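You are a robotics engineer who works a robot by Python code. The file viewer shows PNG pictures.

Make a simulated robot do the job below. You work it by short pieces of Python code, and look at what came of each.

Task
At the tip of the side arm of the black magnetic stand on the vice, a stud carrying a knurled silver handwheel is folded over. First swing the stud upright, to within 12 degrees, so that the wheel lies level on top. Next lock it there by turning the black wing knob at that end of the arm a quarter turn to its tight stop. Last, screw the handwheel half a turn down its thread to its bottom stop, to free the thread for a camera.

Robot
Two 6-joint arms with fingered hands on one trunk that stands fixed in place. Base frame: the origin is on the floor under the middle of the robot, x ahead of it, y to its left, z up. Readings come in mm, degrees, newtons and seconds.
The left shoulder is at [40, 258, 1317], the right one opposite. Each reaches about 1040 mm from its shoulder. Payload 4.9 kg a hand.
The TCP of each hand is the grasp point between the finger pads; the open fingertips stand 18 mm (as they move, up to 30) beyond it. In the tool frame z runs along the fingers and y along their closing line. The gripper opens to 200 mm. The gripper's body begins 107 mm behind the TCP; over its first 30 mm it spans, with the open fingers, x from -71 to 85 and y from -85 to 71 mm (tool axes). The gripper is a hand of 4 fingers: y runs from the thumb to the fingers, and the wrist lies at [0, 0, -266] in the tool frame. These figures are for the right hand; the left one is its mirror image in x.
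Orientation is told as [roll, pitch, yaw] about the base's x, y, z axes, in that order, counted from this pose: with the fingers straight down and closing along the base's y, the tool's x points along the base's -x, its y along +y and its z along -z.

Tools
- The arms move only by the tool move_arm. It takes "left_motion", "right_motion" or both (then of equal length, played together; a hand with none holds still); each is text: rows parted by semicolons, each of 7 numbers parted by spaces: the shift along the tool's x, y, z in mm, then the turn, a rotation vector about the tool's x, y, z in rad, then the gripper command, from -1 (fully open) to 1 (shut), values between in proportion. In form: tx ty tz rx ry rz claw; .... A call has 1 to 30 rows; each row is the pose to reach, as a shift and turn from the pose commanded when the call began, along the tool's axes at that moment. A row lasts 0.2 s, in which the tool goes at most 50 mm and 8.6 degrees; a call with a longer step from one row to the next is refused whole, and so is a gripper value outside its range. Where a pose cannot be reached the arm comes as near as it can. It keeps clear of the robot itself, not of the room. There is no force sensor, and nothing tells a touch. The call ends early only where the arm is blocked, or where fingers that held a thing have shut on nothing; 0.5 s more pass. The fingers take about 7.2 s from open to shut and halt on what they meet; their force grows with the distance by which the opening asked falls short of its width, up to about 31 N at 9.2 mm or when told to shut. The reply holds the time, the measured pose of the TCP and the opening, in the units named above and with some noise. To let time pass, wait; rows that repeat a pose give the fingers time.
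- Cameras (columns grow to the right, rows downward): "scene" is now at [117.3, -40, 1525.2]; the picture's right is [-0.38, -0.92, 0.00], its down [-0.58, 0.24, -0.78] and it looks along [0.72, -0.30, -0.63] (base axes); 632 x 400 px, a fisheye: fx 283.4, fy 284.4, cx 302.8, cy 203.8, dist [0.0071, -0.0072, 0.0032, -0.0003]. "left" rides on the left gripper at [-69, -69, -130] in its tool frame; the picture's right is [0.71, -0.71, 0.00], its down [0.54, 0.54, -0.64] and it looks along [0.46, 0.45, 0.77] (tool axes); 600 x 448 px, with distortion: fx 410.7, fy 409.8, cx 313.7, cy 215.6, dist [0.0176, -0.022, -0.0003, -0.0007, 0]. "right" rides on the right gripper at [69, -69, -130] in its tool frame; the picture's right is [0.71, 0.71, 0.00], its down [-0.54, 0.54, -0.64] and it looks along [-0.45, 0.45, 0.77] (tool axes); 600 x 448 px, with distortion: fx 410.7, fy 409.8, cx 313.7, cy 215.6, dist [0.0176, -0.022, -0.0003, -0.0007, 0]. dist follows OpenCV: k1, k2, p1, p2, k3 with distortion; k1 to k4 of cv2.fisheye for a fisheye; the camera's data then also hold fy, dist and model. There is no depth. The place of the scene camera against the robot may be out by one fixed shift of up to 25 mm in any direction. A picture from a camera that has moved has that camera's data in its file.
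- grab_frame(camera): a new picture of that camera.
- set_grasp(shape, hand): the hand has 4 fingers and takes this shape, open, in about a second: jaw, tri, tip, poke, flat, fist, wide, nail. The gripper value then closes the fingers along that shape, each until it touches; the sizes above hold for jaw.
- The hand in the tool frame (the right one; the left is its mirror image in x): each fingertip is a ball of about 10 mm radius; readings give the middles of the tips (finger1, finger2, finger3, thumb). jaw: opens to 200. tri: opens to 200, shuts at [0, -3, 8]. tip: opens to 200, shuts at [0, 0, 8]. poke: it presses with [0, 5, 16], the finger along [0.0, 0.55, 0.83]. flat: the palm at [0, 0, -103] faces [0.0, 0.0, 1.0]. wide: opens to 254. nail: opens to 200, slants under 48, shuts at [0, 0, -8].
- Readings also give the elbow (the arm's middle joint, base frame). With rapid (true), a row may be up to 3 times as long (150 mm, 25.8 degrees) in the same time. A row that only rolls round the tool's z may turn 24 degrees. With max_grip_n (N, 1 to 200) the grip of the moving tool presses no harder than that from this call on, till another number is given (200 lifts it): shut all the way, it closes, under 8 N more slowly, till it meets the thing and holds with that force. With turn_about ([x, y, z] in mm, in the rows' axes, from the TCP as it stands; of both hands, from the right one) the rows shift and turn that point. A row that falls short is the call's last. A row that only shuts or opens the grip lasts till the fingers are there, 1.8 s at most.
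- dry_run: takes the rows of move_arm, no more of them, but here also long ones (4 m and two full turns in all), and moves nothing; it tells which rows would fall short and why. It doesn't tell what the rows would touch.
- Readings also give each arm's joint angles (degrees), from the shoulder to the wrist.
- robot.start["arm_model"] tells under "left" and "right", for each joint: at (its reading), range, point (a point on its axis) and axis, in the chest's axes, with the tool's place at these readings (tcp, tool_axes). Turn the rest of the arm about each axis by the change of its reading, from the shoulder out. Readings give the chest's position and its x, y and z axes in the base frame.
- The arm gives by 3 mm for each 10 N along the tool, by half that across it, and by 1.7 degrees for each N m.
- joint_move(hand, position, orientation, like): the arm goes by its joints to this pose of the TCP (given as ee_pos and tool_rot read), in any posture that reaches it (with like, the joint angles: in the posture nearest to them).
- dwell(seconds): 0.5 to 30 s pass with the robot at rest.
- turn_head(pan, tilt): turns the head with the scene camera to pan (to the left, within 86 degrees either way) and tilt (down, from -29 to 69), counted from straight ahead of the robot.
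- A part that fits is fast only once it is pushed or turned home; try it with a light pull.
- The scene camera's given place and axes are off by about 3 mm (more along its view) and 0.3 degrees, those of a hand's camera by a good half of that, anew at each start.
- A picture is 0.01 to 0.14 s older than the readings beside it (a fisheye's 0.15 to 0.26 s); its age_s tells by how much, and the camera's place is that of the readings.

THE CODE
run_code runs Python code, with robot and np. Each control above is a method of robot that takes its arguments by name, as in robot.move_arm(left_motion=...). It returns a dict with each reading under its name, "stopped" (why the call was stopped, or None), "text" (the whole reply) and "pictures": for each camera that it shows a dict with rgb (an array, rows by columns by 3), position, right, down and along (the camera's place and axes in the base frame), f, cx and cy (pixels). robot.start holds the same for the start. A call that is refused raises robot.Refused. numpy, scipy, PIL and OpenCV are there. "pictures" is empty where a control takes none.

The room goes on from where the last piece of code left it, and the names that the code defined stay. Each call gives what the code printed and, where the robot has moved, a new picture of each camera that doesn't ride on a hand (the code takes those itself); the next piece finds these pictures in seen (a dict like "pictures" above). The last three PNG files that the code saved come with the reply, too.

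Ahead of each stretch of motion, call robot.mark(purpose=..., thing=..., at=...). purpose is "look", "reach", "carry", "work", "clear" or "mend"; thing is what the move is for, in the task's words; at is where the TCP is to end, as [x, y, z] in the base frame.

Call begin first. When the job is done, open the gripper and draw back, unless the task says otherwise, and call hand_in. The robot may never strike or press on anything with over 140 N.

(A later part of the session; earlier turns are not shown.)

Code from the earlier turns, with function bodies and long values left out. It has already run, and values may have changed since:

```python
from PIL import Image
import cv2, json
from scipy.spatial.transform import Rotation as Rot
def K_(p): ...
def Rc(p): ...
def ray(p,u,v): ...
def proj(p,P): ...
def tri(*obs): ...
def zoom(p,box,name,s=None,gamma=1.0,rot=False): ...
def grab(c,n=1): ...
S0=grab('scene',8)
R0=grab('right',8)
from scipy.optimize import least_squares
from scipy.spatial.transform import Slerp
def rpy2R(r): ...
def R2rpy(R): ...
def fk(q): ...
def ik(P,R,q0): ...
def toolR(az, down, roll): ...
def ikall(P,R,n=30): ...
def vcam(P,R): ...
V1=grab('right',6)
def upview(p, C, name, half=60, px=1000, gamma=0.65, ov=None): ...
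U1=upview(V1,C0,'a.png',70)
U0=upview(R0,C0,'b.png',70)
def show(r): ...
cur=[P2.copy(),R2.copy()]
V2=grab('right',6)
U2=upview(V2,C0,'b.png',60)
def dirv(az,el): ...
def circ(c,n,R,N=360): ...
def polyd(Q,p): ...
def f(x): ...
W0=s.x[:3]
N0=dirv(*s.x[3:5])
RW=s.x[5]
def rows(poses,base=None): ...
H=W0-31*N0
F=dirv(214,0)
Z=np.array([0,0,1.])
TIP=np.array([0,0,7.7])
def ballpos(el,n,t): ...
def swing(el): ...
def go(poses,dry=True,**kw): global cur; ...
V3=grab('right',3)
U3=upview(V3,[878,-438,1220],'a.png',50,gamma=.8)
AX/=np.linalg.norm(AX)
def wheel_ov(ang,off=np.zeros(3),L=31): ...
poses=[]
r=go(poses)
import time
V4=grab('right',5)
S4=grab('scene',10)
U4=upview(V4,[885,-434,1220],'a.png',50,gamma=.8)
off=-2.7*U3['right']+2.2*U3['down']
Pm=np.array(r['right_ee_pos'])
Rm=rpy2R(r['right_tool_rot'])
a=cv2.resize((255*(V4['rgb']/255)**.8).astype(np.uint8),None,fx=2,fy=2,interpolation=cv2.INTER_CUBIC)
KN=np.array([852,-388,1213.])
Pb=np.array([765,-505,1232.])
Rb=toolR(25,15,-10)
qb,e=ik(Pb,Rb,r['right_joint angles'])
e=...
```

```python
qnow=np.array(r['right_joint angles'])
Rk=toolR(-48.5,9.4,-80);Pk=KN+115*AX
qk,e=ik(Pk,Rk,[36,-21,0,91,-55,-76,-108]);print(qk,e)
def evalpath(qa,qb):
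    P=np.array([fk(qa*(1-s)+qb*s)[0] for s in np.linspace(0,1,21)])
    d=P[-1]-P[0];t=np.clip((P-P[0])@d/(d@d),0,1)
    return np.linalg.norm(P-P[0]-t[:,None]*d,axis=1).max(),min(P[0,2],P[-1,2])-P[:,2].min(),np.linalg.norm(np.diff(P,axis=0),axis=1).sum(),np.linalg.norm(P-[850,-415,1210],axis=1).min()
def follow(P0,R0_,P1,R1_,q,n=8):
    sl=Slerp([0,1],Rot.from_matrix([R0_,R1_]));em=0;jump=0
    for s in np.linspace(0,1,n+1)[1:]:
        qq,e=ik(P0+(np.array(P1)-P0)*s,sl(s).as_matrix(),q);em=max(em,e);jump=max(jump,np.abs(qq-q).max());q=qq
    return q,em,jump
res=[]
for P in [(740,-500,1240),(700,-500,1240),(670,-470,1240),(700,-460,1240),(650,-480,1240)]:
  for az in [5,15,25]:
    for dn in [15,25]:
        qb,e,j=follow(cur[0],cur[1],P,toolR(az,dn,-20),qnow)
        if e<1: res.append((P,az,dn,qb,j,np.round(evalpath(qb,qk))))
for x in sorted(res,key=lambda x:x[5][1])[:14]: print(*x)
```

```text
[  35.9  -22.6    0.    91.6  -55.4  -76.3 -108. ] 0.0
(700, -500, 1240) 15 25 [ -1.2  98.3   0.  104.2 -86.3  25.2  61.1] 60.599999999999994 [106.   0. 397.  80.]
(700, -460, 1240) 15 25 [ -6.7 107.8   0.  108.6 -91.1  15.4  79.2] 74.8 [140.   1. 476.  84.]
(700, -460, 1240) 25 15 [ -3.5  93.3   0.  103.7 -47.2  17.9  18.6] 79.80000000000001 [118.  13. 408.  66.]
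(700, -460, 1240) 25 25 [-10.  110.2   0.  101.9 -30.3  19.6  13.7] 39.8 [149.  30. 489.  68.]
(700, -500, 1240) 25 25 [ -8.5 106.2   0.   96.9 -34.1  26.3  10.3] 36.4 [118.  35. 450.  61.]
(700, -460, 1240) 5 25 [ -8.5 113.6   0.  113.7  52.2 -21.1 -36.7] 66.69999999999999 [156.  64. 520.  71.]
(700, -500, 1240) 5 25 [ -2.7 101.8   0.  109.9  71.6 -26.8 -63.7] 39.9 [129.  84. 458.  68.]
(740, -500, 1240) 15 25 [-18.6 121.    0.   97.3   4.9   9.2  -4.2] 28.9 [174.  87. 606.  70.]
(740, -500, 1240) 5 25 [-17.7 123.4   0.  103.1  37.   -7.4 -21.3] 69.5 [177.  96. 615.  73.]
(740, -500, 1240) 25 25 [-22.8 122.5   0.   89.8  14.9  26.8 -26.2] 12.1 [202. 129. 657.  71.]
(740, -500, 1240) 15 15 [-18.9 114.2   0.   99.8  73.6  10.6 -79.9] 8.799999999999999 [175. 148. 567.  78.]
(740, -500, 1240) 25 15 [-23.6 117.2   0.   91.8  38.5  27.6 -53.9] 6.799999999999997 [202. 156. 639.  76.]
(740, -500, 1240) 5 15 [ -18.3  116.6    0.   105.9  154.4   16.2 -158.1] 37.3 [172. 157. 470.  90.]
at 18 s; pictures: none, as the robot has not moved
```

```python
def seg(a,b,r,n=8): return [(*(np.array(a,float)+(np.array(b)-np.array(a))*t),r) for t in np.linspace(0,1,n)]
STAND=np.array(seg([927,-314,1055],[927,-314,1235],7,20)+seg([844,-421,1204],[945,-320,1200],6,20)+[(905,-360,1195,18),(905,-290,1210,24),(852,-388,1213,24),(890,-431,1230,24),(927,-314,1025,48),(850,-305,940,85),(786,-290,950,15)]+seg(KN,H-12*AX,8))
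def fing(d,rt,zt,rk,zk):
    d=np.array(d+[0.]);return seg(d*45+[0,0,-115],d*rk+[0,0,zk],13,5)+seg(d*rk+[0,0,zk],d*rt+[0,0,zt],12,6)
BODY=[(0,0,-140,70),(69,-69,-135,28),(0,0,-220,50)]
POKE=np.array(fing([1,0],34,-38,91,-45)+fing([-1,0],34,-38,91,-45)+fing([0,1],34,-38,91,-45)+fing([0,-1],0,8,35,-45)+BODY)
JAWO=np.array(sum([fing(d,110,8,85,-50) for d in ([1,0],[-1,0],[0,1],[0,-1])],[])+BODY)
def clear(P,R,hand,st=None):
    st=STAND if st is None else st
    W=P+hand[:,:3]@R.T;D=np.linalg.norm(W[:,None]-st[None,:,:3],axis=2)-hand[:,3:4]-st[None,:,3];return D.min()
Pk=KN+115*AX+35*F+10*Z;Rk=toolR(-45,10,-80)
qks=[ik(Pk,Rk,g)[0] for g in ([36,-21,0,91,-55,-76,-108],[36,-21,0,91,82,76,29])];print(Pk,qks,clear(Pk,Rk,JAWO),proj(vcam(Pk,Rk),[KN,H+31*Z]))
for P,az,dn,ro in [((700,-490,1250),22,27,-30),((690,-490,1250),22,24,-30),((680,-480,1250),22,22,-30),((690,-480,1250),25,25,-30),((680,-470,1250),25,22,-30),((690,-480,1255),20,30,-30)]:
    qb,e,j=follow(cur[0],cur[1],P,toolR(az,dn,ro),qnow,16)
    print(P,az,dn,qb,e,round(j))
    for qk in qks: print('    ',np.round(evalpath(qb,qk)),round(min(clear(*fk(qb*(1-s)+qk*s)[:2],POKE) for s in np.linspace(0,1,25))))
```

```text
[ 747.844 -322.552 1241.727] [array([  31.8,  -21.9,    0. ,  101.8,  -48.3,  -75. , -117.9]), array([ 31.8, -21.9,   0. , 101.8,  89.7,  75. ,  20.2])] 58.85573809218016 [[300.114 114.649]
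 [269.162  55.487]]
(700, -490, 1250) 22 27 [ -7.1 108.6   0.   99.7 -45.4  23.9  16.4] 0 21
     [ 84.   8. 337.  95.] 57
     [182.   0. 591. 133.] 71
(690, -490, 1250) 22 24 [  5.6  90.    0.  102.  -80.2  36.2  31.1] 1.7 36
     [108.   0. 321. 110.] 42
     [246.   0. 759. 140.] 83
(680, -480, 1250) 22 22 [  5.   90.    0.  103.3 -79.9  33.9  32.5] 13.3 40
     [109.   0. 326. 111.] 45
     [245.   0. 753. 141.] 83
(690, -480, 1250) 25 25 [ -2.3 100.9   0.  101.  -55.   28.7  17. ] 0 26
     [ 90.   1. 315.  98.] 59
     [201.   0. 641. 136.] 76
(680, -470, 1250) 25 22 [  4.8  90.    0.  102.9 -74.2  34.6  25.7] 8.9 37
     [109.   0. 319. 109.] 44
     [237.   0. 732. 140.] 83
(690, -480, 1255) 20 30 [ -3.9 108.4   0.  102.8 -62.6  27.   33.5] 0 20
     [ 96.   0. 343. 104.] 62
     [208.   0. 676. 137.] 77
at 18 s; pictures: none, as the robot has not moved
```

```python
def ease(n): 
    s=np.linspace(0,1,n+1)[1:];return .5*s+.5*(3*s**2-2*s**3)
def line(P,R,g,n,start=None,e=True):
    P0,Ra=start or cur;sl=Slerp([0,1],Rot.from_matrix([Ra,R]))
    return [(P0+(np.array(P,float)-P0)*s,sl(min(s,1)).as_matrix(),g) for s in (ease(n) if e else np.linspace(0,1,n+1)[1:])]
robot.mark(purpose='clear',thing='stud with the handwheel',at=[700,-490,1250])
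r=go(line([700,-490,1250],toolR(22,27,-30),1,9))
V5=grab('right',5)
U5=upview(V5,[875,-410,1215],'a.png',65,gamma=.7)
zoom(V5,(0,0,600,448),'b.png',s=2,gamma=.8)
```

```text
t 20.7 stopped None pos [700.3, -491.1, 1250.6] rot [-44.5, -50.4, 73.9] open 0.3 
 tips [[34.0, -0.3, -38.8], [0.0, 34.8, -38.0], [-34.4, 0.3, -39.5], [0.5, 0.2, 8.4]] 
 q [-7.2, 108.8, 0.0, 99.7, -44.9, 23.8, 16.0]
at 21 s; pictures: scene, a.png, b.png
```

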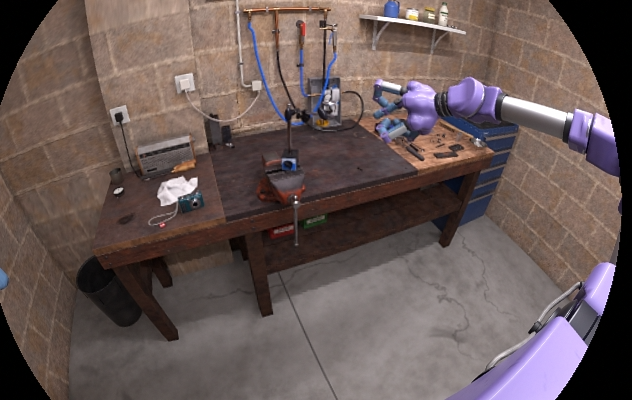

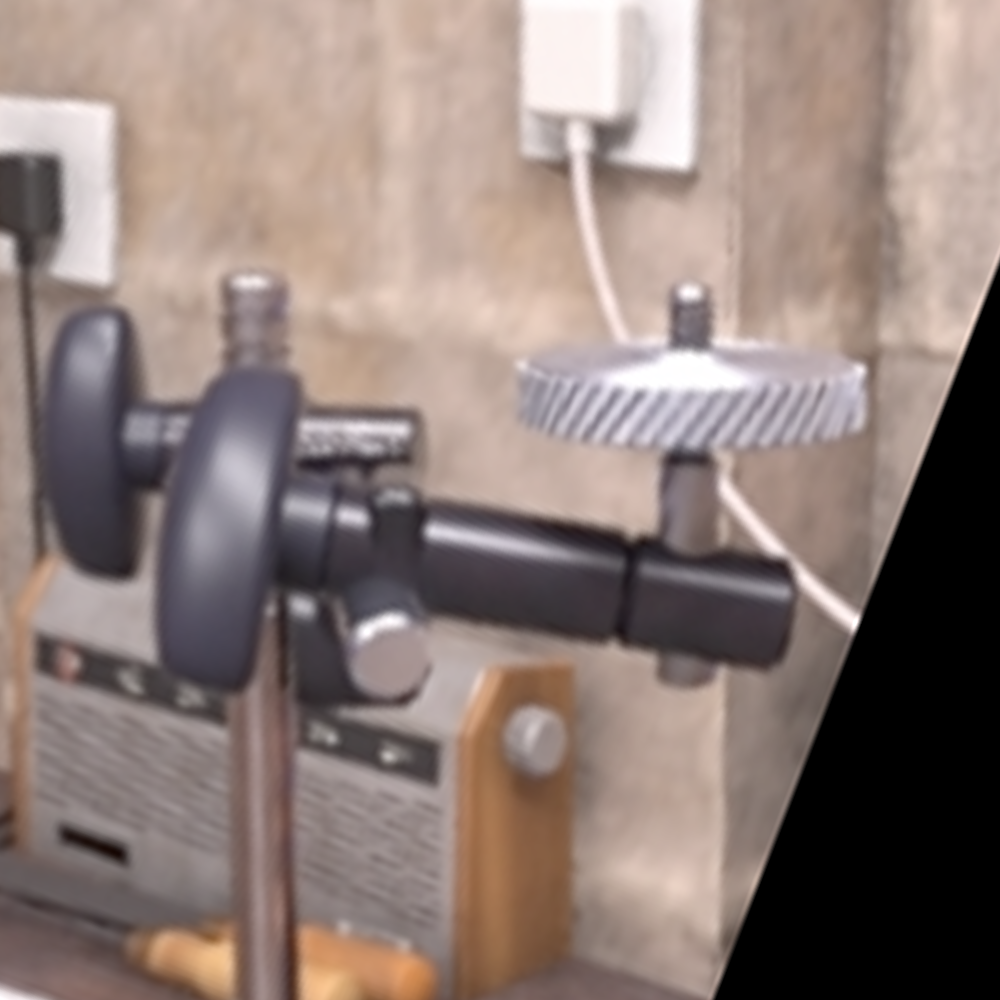

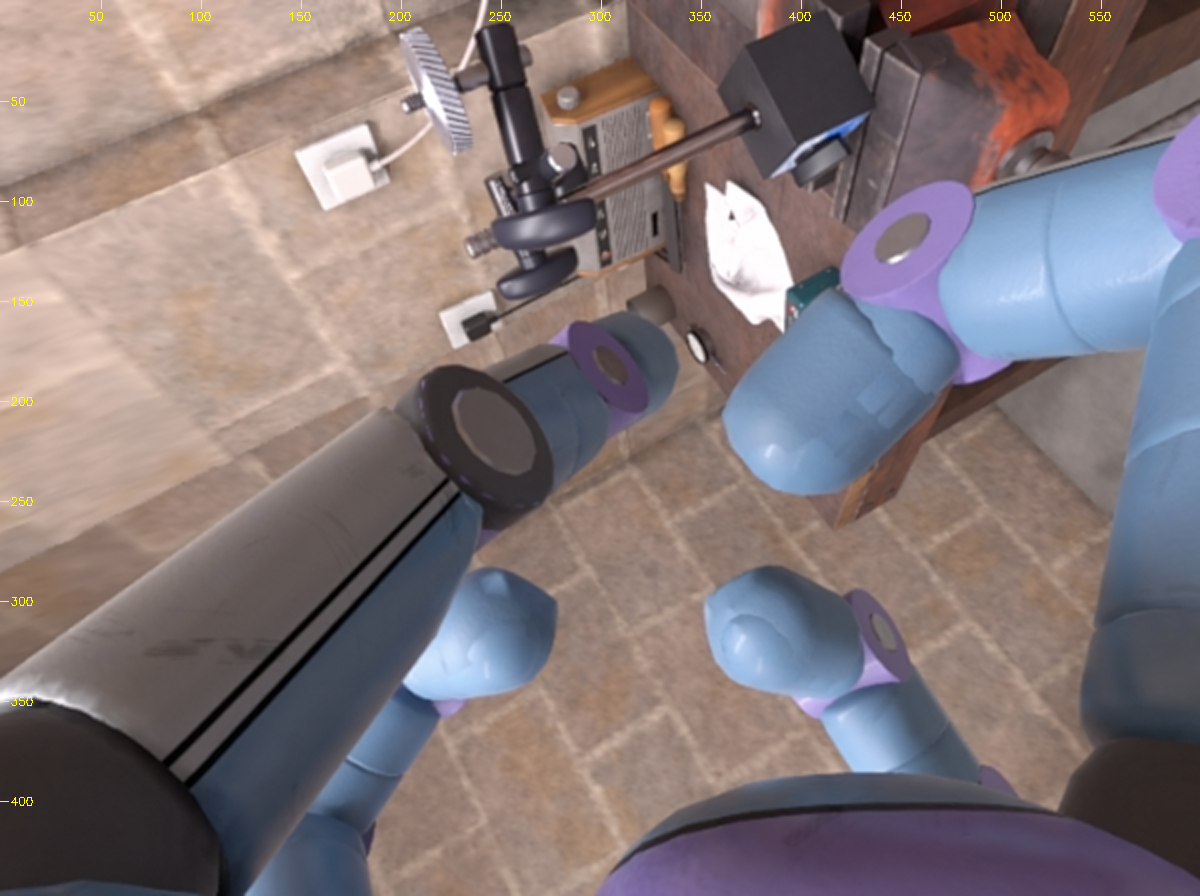

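```python
robot.mark(purpose='reach',thing='black wing knob at the tip of the side arm',at=Pk.tolist())
r=robot.joint_move(hand='right',position=Pk.tolist(),orientation=R2rpy(Rk).tolist(),like=qks[0].tolist());show(r)
cur=[Pk.copy(),Rk.copy()]
r=robot.set_grasp(shape='jaw',hand='right');show(r)
time.sleep(.5)
V6=grab('right',6)
U6=upview(V6,[865,-400,1215],'a.png',60,gamma=.6)
zoom(V6,(0,0,600,448),'b.png',s=2,gamma=.8)
```

```text
Traceback (most recent call last):
  File "code20", line 3, in <module>
    r=robot.joint_move(hand='right',position=Pk.tolist(),orientation=R2rpy(Rk).tolist(),like=qks[0].tolist());show(r)
Refused: it found no way there; nothing moved
at 21 s; pictures: scene
```

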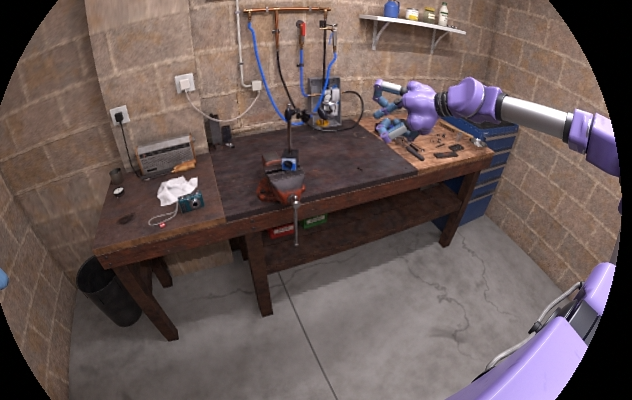

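```python
for P,o in [(Pk,(-45,10,-80)),(KN+90*AX+35*F,(-35,10,-80)),(KN+90*AX+50*F,(-25,10,-80)),(KN,(-48.5,9.4,-80)),(KN+40*AX,(-48.5,9.4,-80)),(KN,(-48.5,9.4,20)),([700,-450,1240],(0,15,-60)),([690,-490,1250],(22,24,-30)),([680,-490,1240],(22,22,-30))]:
    R=toolR(*o);q,e=ik(np.array(P,float),R,qks[0])
    d=robot.dry_run(right_motion=rows([(P,R,1)]));print(np.round(P),o,q,e,'\n   ',d['text'].split('\n')[0])
print(d.keys())
```

```text
[ 748. -323. 1242.] (-45, 10, -80) [  31.8  -21.9    0.   101.8  -48.3  -75.  -117.9] 0.0 
    right hand would fall short: row 1 (row 1: joint 2 at its end (1 is at the shoulder); short by 102.0 mm and 41.0 degrees; no clear posture reaches the last pose from here; it does with the tool turned by [15.0, 19.0, -17.0] degrees about the base axes)
[ 764. -341. 1228.] (-35, 10, -80) [  29.2  -13.2    0.   106.1  -30.5  -71.9 -126.3] 0.0 
    right hand would fall short: row 1 (row 1: joint 4 at its end (1 is at the shoulder); short by 102.0 mm and 39.0 degrees; no clear posture reaches the last pose from here; it does with the tool turned by [6.0, 11.0, -8.0] degrees about the base axes)
[ 752. -349. 1228.] (-25, 10, -80) [  25.4   -4.5    0.   113.7  -10.8  -73.2 -133.3] 0.0 
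    right hand would fall short: row 1 (row 1: joint 4 at its end (1 is at the shoulder); short by 94.0 mm and 36.0 degrees; another posture of the arm reaches the last pose)
[ 852. -388. 1213.] (-48.5, 9.4, -80) [  44.5   -7.7    0.    77.   -44.1  -74.6 -101.7] 0.0 
    right hand would fall short: row 1 (row 1: joint 2, 4 at its end (1 is at the shoulder); short by 115.0 mm and 44.0 degrees; another posture of the arm reaches the last pose)
[ 826. -358. 1220.] (-48.5, 9.4, -80) [  41.4  -12.2    0.    82.8  -46.7  -76.3 -103.9] 0.0 
    right hand would fall short: row 1 (row 1: joint 2, 4 at its end (1 is at the shoulder); short by 114.0 mm and 44.0 degrees; another posture of the arm reaches the last pose)
[ 852. -388. 1213.] (-48.5, 9.4, 20) [ 44.5  -7.7   0.   77.  -44.1 -74.6  -1.7] 0.0 
    right hand would fall short: row 1 (row 1: the arm can't take that pose from this posture; short by 163.0 mm and 86.0 degrees; another posture of the arm reaches the last pose)
[ 700 -450 1240] (0, 15, -60) [ 10.   67.9   0.  119.3  47.6 -51.9 -96.1] 0.0 
    right hand would fall short: row 1 (row 1: joint 4 at its end (1 is at the shoulder); short by 8.0 mm and 5.0 degrees; another posture of the arm reaches the last pose)
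[ 690 -490 1250] (22, 24, -30) [   5.6   90.     0.   102.   118.4  -36.1 -130.3] 1.7 
    every row is in reach
[ 680 -490 1240] (22, 22, -30) [   3.7   90.     0.   101.7  120.6  -33.3 -134.5] 15.2 
    right hand would fall short: row 1 (row 1: the arm can't take that pose from this posture; short by 16.0 mm and 3.0 degrees; no clear posture reaches the last pose from here; it does with the tool turned by [-7.0, 11.0, -7.0] degrees about the base axes)
dict_keys(['stopped', 'text', 'right hand would fall short', 'right fingertips at the last pose, as now bent (base frame)', 'pictures'])
at 21 s; pictures: scene
```

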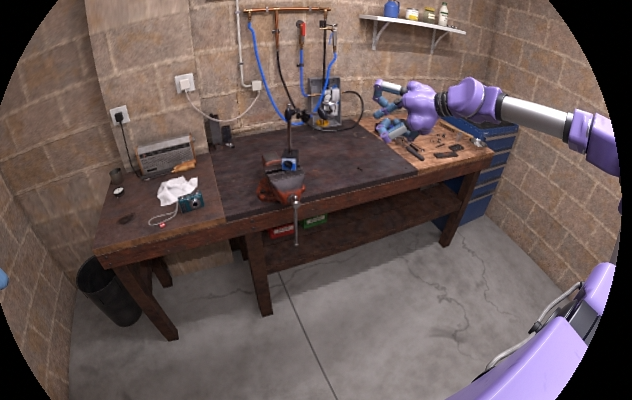

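```python
Pk=np.array([742,-358,1232.]);Rk=toolR(-25,10,-80)
qb=np.array(r['right_joint angles'])
qks=[ik(Pk,Rk,g)[0] for g in ([30,-5,0,110,-10,-76,-130],[30,-5,0,110,120,76,10])]
print(qks,clear(Pk,Rk,JAWO),proj(vcam(Pk,Rk),[KN,H+31*Z]))
cl=[min(clear(*fk(qb*(1-s)+qk*s)[:2],POKE) for s in np.linspace(0,1,25)) for qk in qks];print(cl,[np.round(evalpath(qb,qk)) for qk in qks])
assert min(cl)>35 and clear(Pk,Rk,JAWO)>35
robot.mark(purpose='reach',thing='black wing knob at the tip of the side arm',at=Pk.tolist())
r=robot.joint_move(hand='right',position=Pk.tolist(),orientation=R2rpy(Rk).tolist(),like=qks[0].tolist());show(r)
cur=[Pk.copy(),Rk.copy()]
r=robot.set_grasp(shape='jaw',hand='right');show(r)
time.sleep(.5)
V6=grab('right',6)
U6=upview(V6,[865,-400,1215],'a.png',60,gamma=.6)
zoom(V6,(0,0,600,448),'b.png',s=2,gamma=.8)
```

```text
[array([  24.8,   -2.6,    0. ,  115.6,   -8.4,  -75.1, -132.7]), array([ 24.8,  -2.6,   0. , 115.6, 129.6,  75.1,   5.2])] 80.90190174273991 [[295.91  104.588]
 [279.027  21.526]]
[np.float64(67.44600661133703), np.float64(71.45070727249649)] [array([ 64.,   0., 257., 110.]), array([222.,   0., 745., 124.])]
Traceback (most recent call last):
  File "code22", line 9, in <module>
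    r=robot.joint_move(hand='right',position=Pk.tolist(),orientation=R2rpy(Rk).tolist(),like=qks[0].tolist());show(r)
Refused: it found no way there; nothing moved
at 21 s; pictures: scene
```

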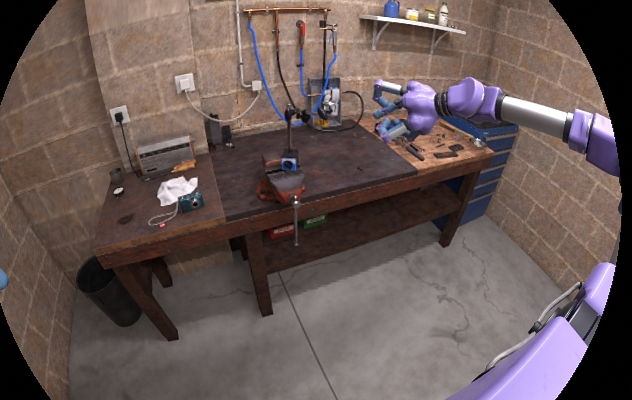

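```python
d=robot.dry_run(right_motion=rows([(Pk,Rk,1)]));print(d['text'].split('\n')[0])
qb,e=ik(cur[0],cur[1],qb)
jp=[(*fk(qb*(1-s)+qks[0]*s)[:2],1) for s in np.linspace(0,1,25)[1:]]
for k,(P,R,g) in enumerate(jp):
    if k%2==1: print(k+1,P.round(),R[:,2],(qb+(qks[0]-qb)*(k+1)/24).round())
d=robot.dry_run(right_motion=rows(jp));print(d['text'].split('\n')[0])
```

```text
right hand would fall short: row 1 (row 1: joint 4 at its end (1 is at the shoulder); short by 84.0 mm and 34.0 degrees; another posture of the arm reaches the last pose)
2 [ 712. -493. 1264.] [ 0.901  0.338 -0.273] [ -4.  99.   0. 101. -42.  16.   4.]
4 [ 720. -499. 1278.] [ 0.949  0.299 -0.098] [ -2.  90.   0. 102. -39.   7.  -8.]
6 [ 726. -506. 1289.] [0.973 0.222 0.059] [  1.  81.   0. 104. -36.  -1. -21.]
8 [ 730. -514. 1296.] [0.976 0.116 0.183] [  4.  72.   0. 105. -33.  -9. -33.]
10 [ 732. -520. 1298.] [ 0.964 -0.009  0.266] [  6.  62.   0. 106. -30. -17. -46.]
12 [ 734. -522. 1294.] [ 0.943 -0.14   0.303] [  9.  53.   0. 108. -27. -26. -58.]
14 [ 735. -518. 1284.] [ 0.919 -0.262  0.294] [ 12.  44.   0. 109. -24. -34. -71.]
16 [ 737. -505. 1271.] [ 0.899 -0.365  0.244] [ 14.  34.   0. 110. -21. -42. -83.]
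18 [ 739. -484. 1257.] [ 0.885 -0.437  0.161] [ 17.  25.   0. 112. -18. -50. -95.]
20 [ 742. -451. 1244.] [ 0.88  -0.471  0.056] [  19.   16.    0.  113.  -15.  -59. -108.]
22 [ 743. -409. 1235.] [ 0.884 -0.464 -0.06 ] [  22.    7.    0.  114.  -11.  -67. -120.]
24 [ 742. -358. 1232.] [ 0.892 -0.417 -0.174] [  25.   -3.    0.  116.   -8.  -75. -133.]
every row is in reach
at 21 s; pictures: scene
```

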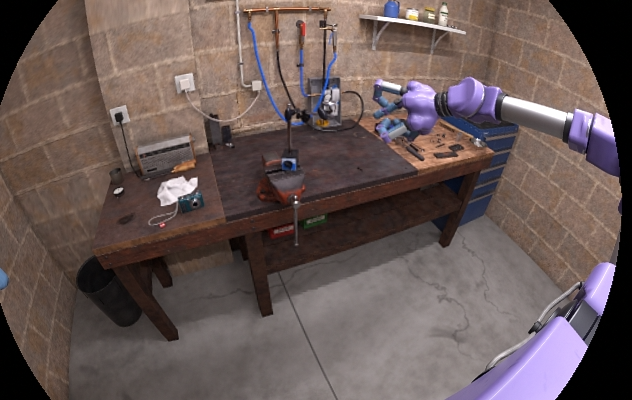

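```python
def onz(p,u,v,z):
    o,d=ray(p,u,v);return (o+d*(z-o[2])/d[2]).round()
print([onz(S0,*a,0).tolist() for a in [(490,216),(525,250),(555,288)]])
print([onz(S0,*a,0).tolist() for a in [(175,339),(268,315),(446,247)]])
print(proj(S0,[fk(qb*(1-s)+qks[0]*s)[2][3] for s in np.linspace(0,1,9)]).round().tolist())
print([fk(qb*(1-s)+qks[0]*s)[2][3].round().tolist() for s in np.linspace(0,1,9)])
zoom(seen['scene'],(316,0,632,400),'a.png',s=3)
prev=(cur[0],cur[1]);o=[]
for P,R,g in jp:
    o.append((round(np.linalg.norm(P-prev[0])),round(np.degrees(Rot.from_matrix(prev[1].T@R).magnitude()),1)));prev=(P,R)
print(o)
```

```text
[[1019.0, -2326.0, 0.0], [533.0, -2309.0, 0.0], [87.0, -2234.0, 0.0]]
[[975.0, 427.0, 0.0], [964.0, -163.0, 0.0], [941.0, -1589.0, 0.0]]
[[645.0, 175.0], [627.0, 217.0], [603.0, 254.0], [573.0, 284.0], [538.0, 308.0], [501.0, 327.0], [462.0, 342.0], [421.0, 353.0], [378.0, 363.0]]
[[87.0, -612.0, 1431.0], [74.0, -630.0, 1346.0], [74.0, -626.0, 1258.0], [85.0, -601.0, 1174.0], [107.0, -556.0, 1100.0], [136.0, -493.0, 1042.0], [169.0, -417.0, 1003.0], [201.0, -331.0, 987.0], [226.0, -241.0, 992.0]]
[(10, np.float64(6.6)), (9, np.float64(6.4)), (9, np.float64(6.2)), (8, np.float64(6.0)), (8, np.float64(5.8)), (7, np.float64(5.6)), (6, np.float64(5.4)), (5, np.float64(5.2)), (4, np.float64(5.0)), (3, np.float64(4.7)), (2, np.float64(4.5)), (3, np.float64(4.3)), (4, np.float64(4.2)), (6, np.float64(4.0)), (8, np.float64(3.9)), (10, np.float64(3.8)), (12, np.float64(3.8)), (14, np.float64(3.8)), (16, np.float64(3.9)), (18, np.float64(4.0)), (21, np.float64(4.2)), (23, np.float64(4.4)), (25, np.float64(4.6)), (26, np.float64(4.8))]
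at 21 s; pictures: a.png
```

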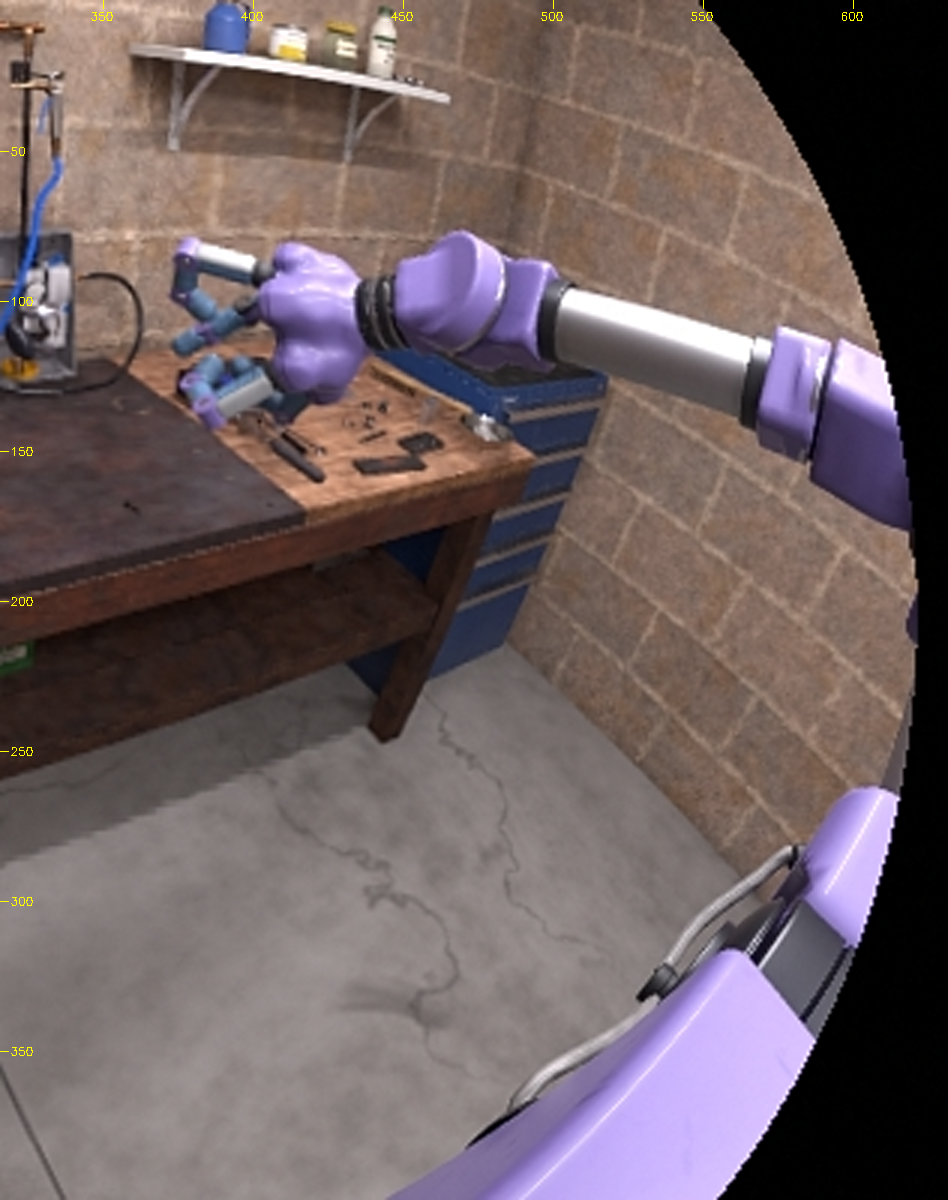

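```python
robot.mark(purpose='reach',thing='black wing knob at the tip of the side arm',at=Pk.tolist())
r=go(jp)
if r['stopped'] is None and np.linalg.norm(np.array(r['right_ee_pos'])-Pk)<10:
    r=robot.set_grasp(shape='jaw',hand='right');show(r)
    time.sleep(.5)
    V6=grab('right',6)
    U6=upview(V6,[865,-400,1215],'a.png',60,gamma=.6)
    zoom(V6,(0,0,600,448),'b.png',s=2,gamma=.8)
else: print(r['text'])
```

```text
t 25.9 stopped None pos [743.6, -360.0, 1232.1] rot [-80.1, -9.8, 63.1] open 0.3 
 tips [[34.0, -0.3, -38.8], [0.0, 34.8, -38.0], [-34.4, 0.3, -39.5], [0.5, 0.2, 8.4]] 
 q [24.9, -2.4, 0.0, 115.3, -8.5, -74.8, -132.5]
t 26.8 stopped None pos [743.6, -360.2, 1232.2] rot [-80.2, -9.9, 63.2] open 189.7 
 tips [[103.2, -0.6, 9.4], [-0.4, 103.7, 9.6], [-104.0, 0.7, 9.1], [0.6, -107.5, 8.8]] 
 q [24.9, -2.2, 0.0, 115.4, -8.3, -74.8, -132.3]
at 27 s; pictures: scene, a.png, b.png
```

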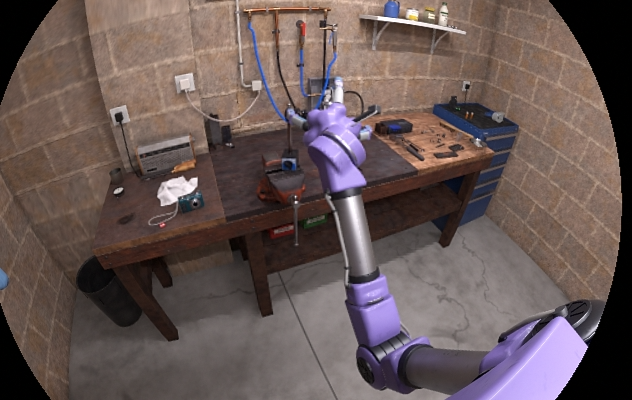

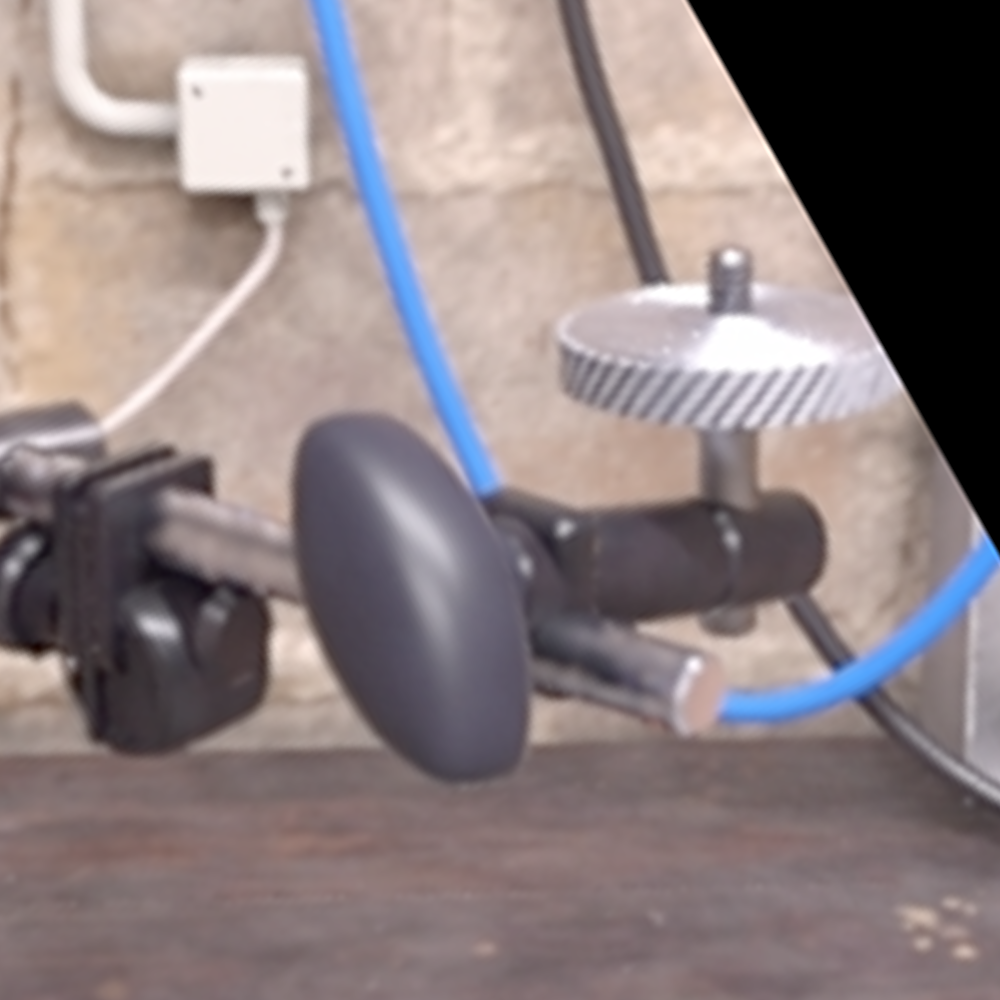

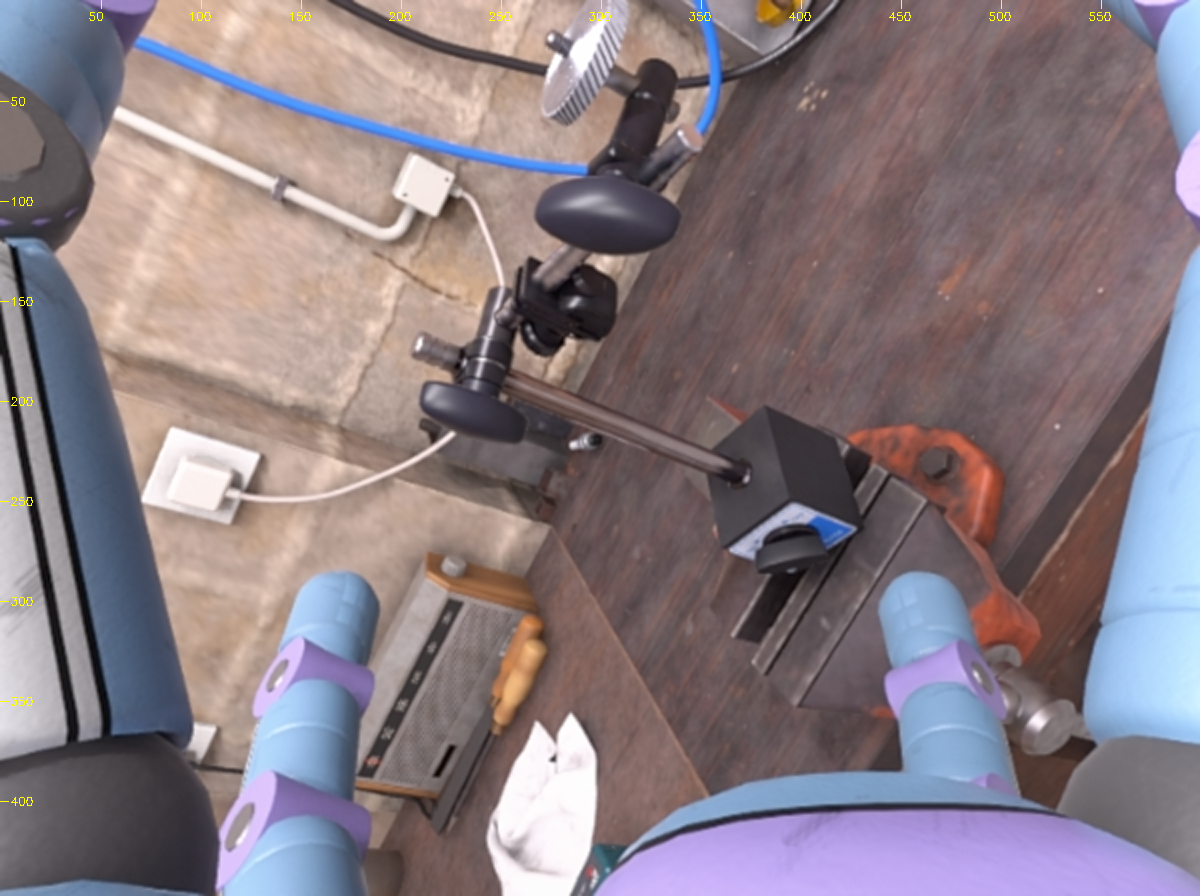

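```python
print('stud top',tri((U5,690,288),(U6,731,255)))
print('stud bottom',tri((U5,688,681),(U6,728,626),(U4,503,783)))
print('wheel top',tri((U5,691,367),(U6,731,327)))
print('cap',tri((U5,393,660),(U6,705,697),(U1,456,640),(U0,484,660)))
print('knob',tri((U5,228,530),(U6,412,598),(U1,262,557),(U0,280,540)))
print('col base',tri((V5,377,58.5),(V6,369,234),(V1,476,6)))
print('col knob',tri((V5,269,137),(V6,237,206),(V1,425,158)))
print('col top',tri((V5,234,123.5),(V6,209,172)))
sil=[(U6,[(360,412),(400,420),(450,465),(490,520),(520,600),(530,690),(520,760),(470,783),(430,774),(370,715),(325,645),(298,570),(293,500),(305,435)]),
(U5,[(255,365),(295,378),(300,430),(283,510),(268,600),(250,680),(215,692),(168,675),(156,610),(160,540),(178,460),(210,385)]),
(U1,[(270,418),(312,435),(325,500),(325,590),(315,660),(275,695),(225,680),(200,625),(196,560),(205,490),(230,430)]),
(U0,[(305,390),(330,450),(345,560),(342,640),(330,692),(290,697),(255,675),(230,590),(215,500),(215,430)])]
from scipy.spatial import ConvexHull
def knobpts(c,az,el,wa,a,b,h0,h1,tp,bk):
    ax=dirv(az,el);Rw=toolR(az-180,el,wa);u=-Rw[:,0];v=Rw[:,1]   # u along wing (up), v across
    th,ph=np.meshgrid(np.linspace(0,2*np.pi,48,endpoint=False),np.linspace(0,np.pi/2,7))
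    X=a*np.sign(np.cos(th))*np.abs(np.cos(th))**.6;Y=b*np.sign(np.sin(th))*np.abs(np.sin(th))**.6*(1-tp*(X/a)**2)
    k=np.cos(ph)**.7
    A=np.stack([X*k,Y*k,h0+h1*np.sin(ph)],-1).reshape(-1,3);B=np.stack([X*k,Y*k,-h0-bk*np.sin(ph)],-1).reshape(-1,3)
    return np.array(c)+np.r_[A,B]@np.stack([u,v,ax])
Hn=H.copy()
def fk2(x):
    dd=x[:3]-Hn;az=np.degrees(np.arctan2(dd[1],dd[0]));el=np.degrees(np.arcsin(dd[2]/np.linalg.norm(dd)))
    Q=knobpts(x[:3],az,el,*x[3:10]);o=[]
    for k,(v,ps) in enumerate(sil):
        uv=proj(v,Q)+x[10+2*k:12+2*k];E=ConvexHull(uv).equations
        o+=list((np.array(ps)@E[:,:2].T+E[:,2]).max(1))
    return np.r_[o,x[10:12]*1.0,x[12:]*.3]
sk=least_squares(fk2,[852,-388,1213,-33,22,10,3,4,.3,1]+[0]*8,diff_step=None);print(sk.x,np.abs(sk.fun).max())
```

```text
stud top (array([ 886.7, -430.9, 1241.4]), [2.0, 2.0])
stud bottom (array([ 886. , -432.1, 1191.1]), [1.2, 2.0, 0.9])
wheel top (array([ 886.8, -431.2, 1231.6]), [1.7, 1.7])
cap (array([ 841.7, -422. , 1203.3]), [0.7, 4.0, 1.6, 3.4])
knob (array([ 847.7, -389.2, 1213.1]), [1.2, 3.2, 0.8, 3.7])
col base (array([ 926.1, -313.3, 1054.7]), [1.1, 0.5, 1.3])
col knob (array([ 902.8, -300.1, 1203.5]), [0.8, 2.4, 1.7])
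col top (array([ 929.8, -310.8, 1227.4]), [2.1, 2.1])
[ 852.671 -388.738 1210.549  -38.976   22.845   11.921    3.441    6.687    0.639    1.512    5.041   13.991  -19.255  -12.597   -4.5    -21.219
   16.174  -24.4  ] 13.991221297663136
at 27 s; pictures: none, as the robot has not moved
```

```python
def toraw(U,V,u,v):
    o,d=ray(U,u,v);return tuple(proj(V,o+200*d)[0])
views={'0':R0,'1':V1,'2':V2,'3':V3,'4':V4,'5':V5,'6':V6};Us={'0':U0,'1':U1,'2':U2,'3':U3,'4':U4,'5':U5,'6':U6}
def Ur(k,u,v): return (k,*toraw(Us[k],views[k],u,v))
OB={'colbase':[('0',370.5,319),('1',476,6),('2',440,47),('3',505,35),('4',514,17.5),('5',377,58.5),('6',369,234)],
'cap':[Ur('0',484,660),Ur('1',456,640),Ur('5',393,660),Ur('6',705,697)],
'sb':[Ur('4',503,783),Ur('5',688,681),Ur('6',728,626)],
'st':[Ur('5',690,288),Ur('6',731,255)],
'wt':[Ur('5',691,367),Ur('6',731,327)],
'coltop':[Ur('1',127,398),Ur('5',255,275),('6',209,172)],
'jb':[('1',259,75),('6',212,92)],
'bp':[('1',483,204),('2',313,101),('3',324,101),('4',314,82),('5',238,162)],
'wp':[('1',382,184),('5',174,88),('6',199,241),('2',231,48),('3',240,47)],
'w0':[Ur(k,*(proj(Us[k],W0)[0]+o)) for k,o in [('2',[-19.1,7.0]),('1',[5.4,-4.9]),('0',[18,-2.5])]],
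'send':[Ur('2',838,680),Ur('3',650,712),Ur('4',625,693),Ur('5',790,615)],
'knob':[Ur('5',228,530),Ur('6',412,598),Ur('1',262,557),Ur('0',280,540)]}
tipobs=[(np.array(t),proj(V4,Pm+Rm@np.array(t))[0]+[.5,1]) for t in [[34.0,-0.3,-38.8],[0,34.8,-38],[-34.4,.3,-39.5],[.3,.2,8]]]
tipcam=[(Rc(V4).T@(Pm+Rm@t-V4['position']),uv) for t,uv in tipobs]
def adj(v,m,pv=np.zeros(6)):
    c=dict(v);M=Rc(v);c['position']=v['position']+M@m[:3]+pv[:3]
    M=M@Rot.from_rotvec(np.radians(m[3:6]+pv[3:])).as_matrix();c['right'],c['down'],c['along']=M.T
    c['f']=v['f']*(1+m[6]/100);c['fy']=v['fy']*(1+m[6]/100);return c
def BA():
    ks=list(views);ns=list(OB);X0=[tri(*[(views[k],u,v) for k,u,v in OB[n]])[0] for n in ns]
    def un(x): return x[:7],{k:x[7+6*i:13+6*i] for i,k in enumerate(ks)},dict(zip(ns,x[7+6*len(ks):].reshape(-1,3)))
    def f(x):
        m,pv,X=un(x);C={k:adj(views[k],m,pv[k]) for k in ks};o=[m/np.array([2,2,2,.3,.3,.3,.3])]
        for k in ks:o.append(pv[k]/np.array([.7]*3+[.12]*3))
        for n in ns:
            for k,u,v in OB[n]: o.append((proj(C[k],X[n])[0]-[u,v])/.7)
        c=adj(V4,m)
        for t,uv in tipcam:o.append((proj(c,V4['position']+Rc(V4)@t)[0]-uv)/4)
        return np.concatenate(o)
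    s=least_squares(f,np.r_[np.zeros(7+6*len(ks)),np.ravel(X0)]);m,pv,X=un(s.x)
    print('mount',m,'rms',np.sqrt((s.fun**2).mean()),np.abs(s.fun).max())
    return m,pv,X,{k:adj(views[k],m,pv[k]) for k in ks}
M_,PV,X,CV=BA()
for k in PV: print(k,PV[k])
for n in X: print(n,X[n].round(1))
```

```text
mount [ 6.554  1.072 -1.248  1.742 -1.599  3.19  -0.927] rms 6.393014372227362 45.204062773223086
0 [-0.633  2.131  0.194 -0.137  0.768 -0.165]
1 [ 0.509 -0.522  0.436  0.889 -1.058 -1.049]
2 [ 0.998  0.906  1.103 -0.168 -0.009 -0.128]
3 [2.476 0.052 0.507 0.067 0.152 0.073]
4 [ 0.849 -0.07  -2.094 -0.062 -0.021 -0.1  ]
5 [ 2.12   1.647  3.654 -0.017  0.911  0.605]
6 [-6.318 -4.145 -3.801 -0.099 -0.84   1.281]
colbase [ 922.5 -322.4 1049.9]
cap [ 837.2 -433.4 1196. ]
sb [ 880.9 -445.6 1184.5]
st [ 881.  -448.1 1235.4]
wt [ 881.2 -447.7 1225.7]
coltop [ 940.  -324.4 1225.3]
jb [1673.3 -381.1 1118.6]
bp [1390.7  231.7 1150.4]
wp [1278.8 -148.5 1196.1]
w0 [ 859.8 -460.8 1205.5]
send [ 887.8 -456.5 1191.9]
knob [ 846.1 -401.  1206.7]
at 27 s; pictures: none, as the robot has not moved
```

```python
for n in OB:
    Xn,e=tri(*[(views[k],u,v) for k,u,v in OB[n]]);print(n,Xn,[(k,(proj(views[k],Xn)[0]-[u,v]).round(1).tolist()) for k,u,v in OB[n]])
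for k in views: print(k,views[k]['position'],views[k]['along'],views[k]['age_s'])
```

```text
colbase [ 927.6 -313.  1053.4] [('0', [1.0, -1.5]), ('1', [1.3, -1.4]), ('2', [-3.0, -0.7]), ('3', [-2.6, 1.1]), ('4', [1.3, 1.4]), ('5', [-0.8, -1.1]), ('6', [0.3, -0.3])]
cap [ 841.7 -422.  1203.3] [('0', [1.4, -2.4]), ('1', [0.8, -2.2]), ('5', [-0.8, -0.7]), ('6', [-5.3, -4.1])]
sb [ 886.  -432.1 1191.1] [('4', [1.7, -0.5]), ('5', [1.5, -0.0]), ('6', [-2.4, -1.8])]
st [ 886.7 -430.9 1241.4] [('5', [2.7, -0.5]), ('6', [-2.7, -2.0])]
wt [ 886.8 -431.2 1231.6] [('5', [2.3, -0.4]), ('6', [-2.2, -1.5])]
coltop [ 927.8 -312.2 1229.5] [('1', [1.8, -1.6]), ('5', [1.3, 0.0]), ('6', [-3.7, -3.1])]
jb [1494.9 -349.7 1146.1] [('1', [0.9, -0.8]), ('6', [-0.9, -1.0])]
bp [1429.   341.8 1161.7] [('1', [-0.4, -0.4]), ('2', [-1.0, -0.8]), ('3', [-0.6, -0.3]), ('4', [1.6, 0.6]), ('5', [0.1, 1.1])]
wp [1167.1 -190.4 1214.2] [('1', [-7.3, -22.7]), ('5', [24.8, -8.4]), ('6', [-44.8, -37.5]), ('2', [12.6, 19.7]), ('3', [19.1, 18.0])]
w0 [ 863.5 -448.5 1214.9] [('2', [-3.9, -0.1]), ('1', [0.1, -0.8]), ('0', [1.2, -1.0])]
send [ 894.2 -441.5 1200.3] [('2', [-1.0, -0.8]), ('3', [-2.8, 0.5]), ('4', [1.7, 0.4]), ('5', [1.4, 1.0])]
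knob [ 847.7 -389.2 1213.1] [('5', [-1.0, -1.3]), ('6', [-4.2, -3.2]), ('1', [-0.0, -1.1]), ('0', [1.6, -2.6])]
0 [ 394.  -581.  1481.1] [ 0.615  0.189 -0.765] 0.02
1 [ 574.1 -548.6 1249.8] [0.883 0.45  0.131] 0.034
2 [ 732.9 -640.5 1167.8] [0.38  0.911 0.158] 0.029
3 [ 783.1 -600.7 1189.8] [0.382 0.91  0.159] 0.024
4 [ 796.6 -603.1 1201.6] [0.332 0.93  0.159] 0.035
5 [ 618.  -623.6 1288.9] [ 0.471  0.859 -0.201] 0.037
6 [ 601.7 -380.7 1309.1] [ 0.851  0.186 -0.491] 0.025
at 27 s; pictures: none, as the robot has not moved
```

```python
OB['wp'][2]=('6',99.5,241)
M_,PV,X,CV=BA()
for k in PV: print(k,PV[k])
for n in X: print(n,X[n].round(1))
silr=[(CV[k],np.array([toraw(U,views[k],*p) for p in ps])) for k,(U,ps) in zip('6510',sil)]
Hn=X['sb']+(X['st']-X['sb'])*(10/50.3)
def fk2(x):
    dd=x[:3]-Hn;az=np.degrees(np.arctan2(dd[1],dd[0]));el=np.degrees(np.arcsin(dd[2]/np.linalg.norm(dd)))
    Q=knobpts(x[:3],az,el,*x[3:10]);o=[]
    for k,(v,ps) in enumerate(silr):
        uv=proj(v,Q)+x[10+2*k:12+2*k];E=ConvexHull(uv).equations
        o+=list((np.array(ps)@E[:,:2].T+E[:,2]).max(1))
    return np.r_[o,x[10:]*1.0]
sk=least_squares(fk2,[850,-388,1213,-35,22,10,3,4,.3,1]+[0]*8);print(sk.x,np.abs(sk.fun).max())
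dd=sk.x[:3]-Hn;print(Hn,np.linalg.norm(dd),np.degrees(np.arctan2(dd[1],dd[0])),np.degrees(np.arcsin(dd[2]/np.linalg.norm(dd))))
```

```text
mount [-0.675 -1.418 -2.078  0.123  0.014 -0.147  0.047] rms 0.6657764327769418 2.065704572399503
0 [-0.214 -0.019 -0.421  0.093  0.002 -0.006]
1 [-0.193  0.393 -0.597  0.046 -0.113  0.082]
2 [ 0.585 -0.171  0.087  0.03  -0.089 -0.126]
3 [ 0.324 -0.269  1.063  0.079 -0.084  0.035]
4 [-0.085 -0.021 -0.004 -0.037  0.131  0.08 ]
5 [ 0.03   0.273 -0.977 -0.029  0.091 -0.001]
6 [-0.447 -0.186  0.85  -0.07   0.041 -0.094]
colbase [ 930.6 -313.5 1050.6]
cap [ 842.1 -423.6 1201.8]
sb [ 887.3 -434.2 1190.8]
st [ 888.5 -432.8 1241.9]
wt [ 888.5 -433.2 1232.1]
coltop [ 932.1 -311.7 1228. ]
jb [1521.9 -349.1 1141.7]
bp [1433.6  340.8 1159.4]
wp [1428.5    8.3 1235.7]
w0 [ 864.4 -450.1 1212.8]
send [ 895.2 -444.6 1199.6]
knob [ 848.3 -390.4 1211.6]
[ 849.504 -391.287 1211.837  -42.153   22.92    11.612    3.277    6.592    0.551    2.06    -0.523    0.333    0.03     0.077   -0.146   -0.23
   -0.423    0.491] 1.1552503508182212
[ 887.527 -433.943 1200.953] 58.170062112732765 131.71360816308095 10.784065514126343
at 27 s; pictures: none, as the robot has not moved
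```

```python
KN=sk.x[:3].copy();AX=dirv(131,10);WA=sk.x[3]
STAND=np.array(seg([930.6,-313,1050],[932,-312,1228],7,20)+seg([842,-423.6,1202],[950,-325,1200],6,20)+[(905,-365,1192,18),(903,-301,1203,24),(888.5,-433,1228,23),(930,-314,1022,48),(850,-305,940,85),(786,-290,950,15)]+seg(KN,Hn-12*AX,8))
def jaw(op):
    rt=op/2+10;return np.array(sum([fing(d,rt,8,45+.45*(rt-10),-50) for d in ([1,0],[-1,0],[0,1],[0,-1])],[])+BODY)
RK=lambda a: toolR(-49,10,WA-45+a)
Pa=KN+42*AX
n=26;sl=Slerp([0,1],Rot.from_matrix([cur[1],RK(0)]));poses=[]
for i,s_ in enumerate(ease(n)):
    poses.append((cur[0]+(Pa-cur[0])*s_,sl(min(1,s_**1.2)).as_matrix(),.44))
print([round(clear(P,R,jaw(max(56,200-27*.2*i)))) for i,(P,R,g) in enumerate(poses)])
robot.mark(purpose='reach',thing='black wing knob at the tip of the side arm',at=Pa.tolist())
r=go(poses)
time.sleep(.5)
V7=grab('right',6)
def knob_ov(c,a=0,cen=None):
    Q=knobpts(KN if cen is None else cen,131,10,WA+a,*sk.x[4:10]);uv=proj(c,Q);return Q[ConvexHull(uv).vertices]
def tips_ov(c,r):
    P=np.array(r['right_ee_pos']);R=rpy2R(r['right_tool_rot']);o=[]
    for t in r['right_fingertips']:
        b=P+R@np.array(t);n=b-c['position'];o.append(circ(b,n/np.linalg.norm(n),10,24))
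    return o
c7=adj(V7,M_)
U7=upview(c7,KN,'a.png',65,gamma=.6,ov=[knob_ov(c7)]+tips_ov(c7,r)+[np.array([X['cap'],X['st'],X['sb']])])
zoom(V7,(0,0,600,448),'b.png',s=2,gamma=.8)
```

```text
[82, 80, 77, 74, 70, 66, 63, 59, 54, 50, 46, 42, 39, 35, 32, 29, 26, 24, 23, 22, 21, 21, 21, 21, 22, 22]
t 32.4 stopped None pos [823.4, -358.9, 1218.9] rot [-80.1, -3.1, 40.7] open 55.7 
 tips [[37.2, -0.7, 7.1], [0.3, 36.5, 8.0], [-37.4, -0.5, 7.9], [-0.2, -38.1, 8.0]] 
 q [41.4, -12.1, 0.0, 83.1, -46.1, -77.2, -110.8]
at 32 s; pictures: scene, a.png, b.png
```

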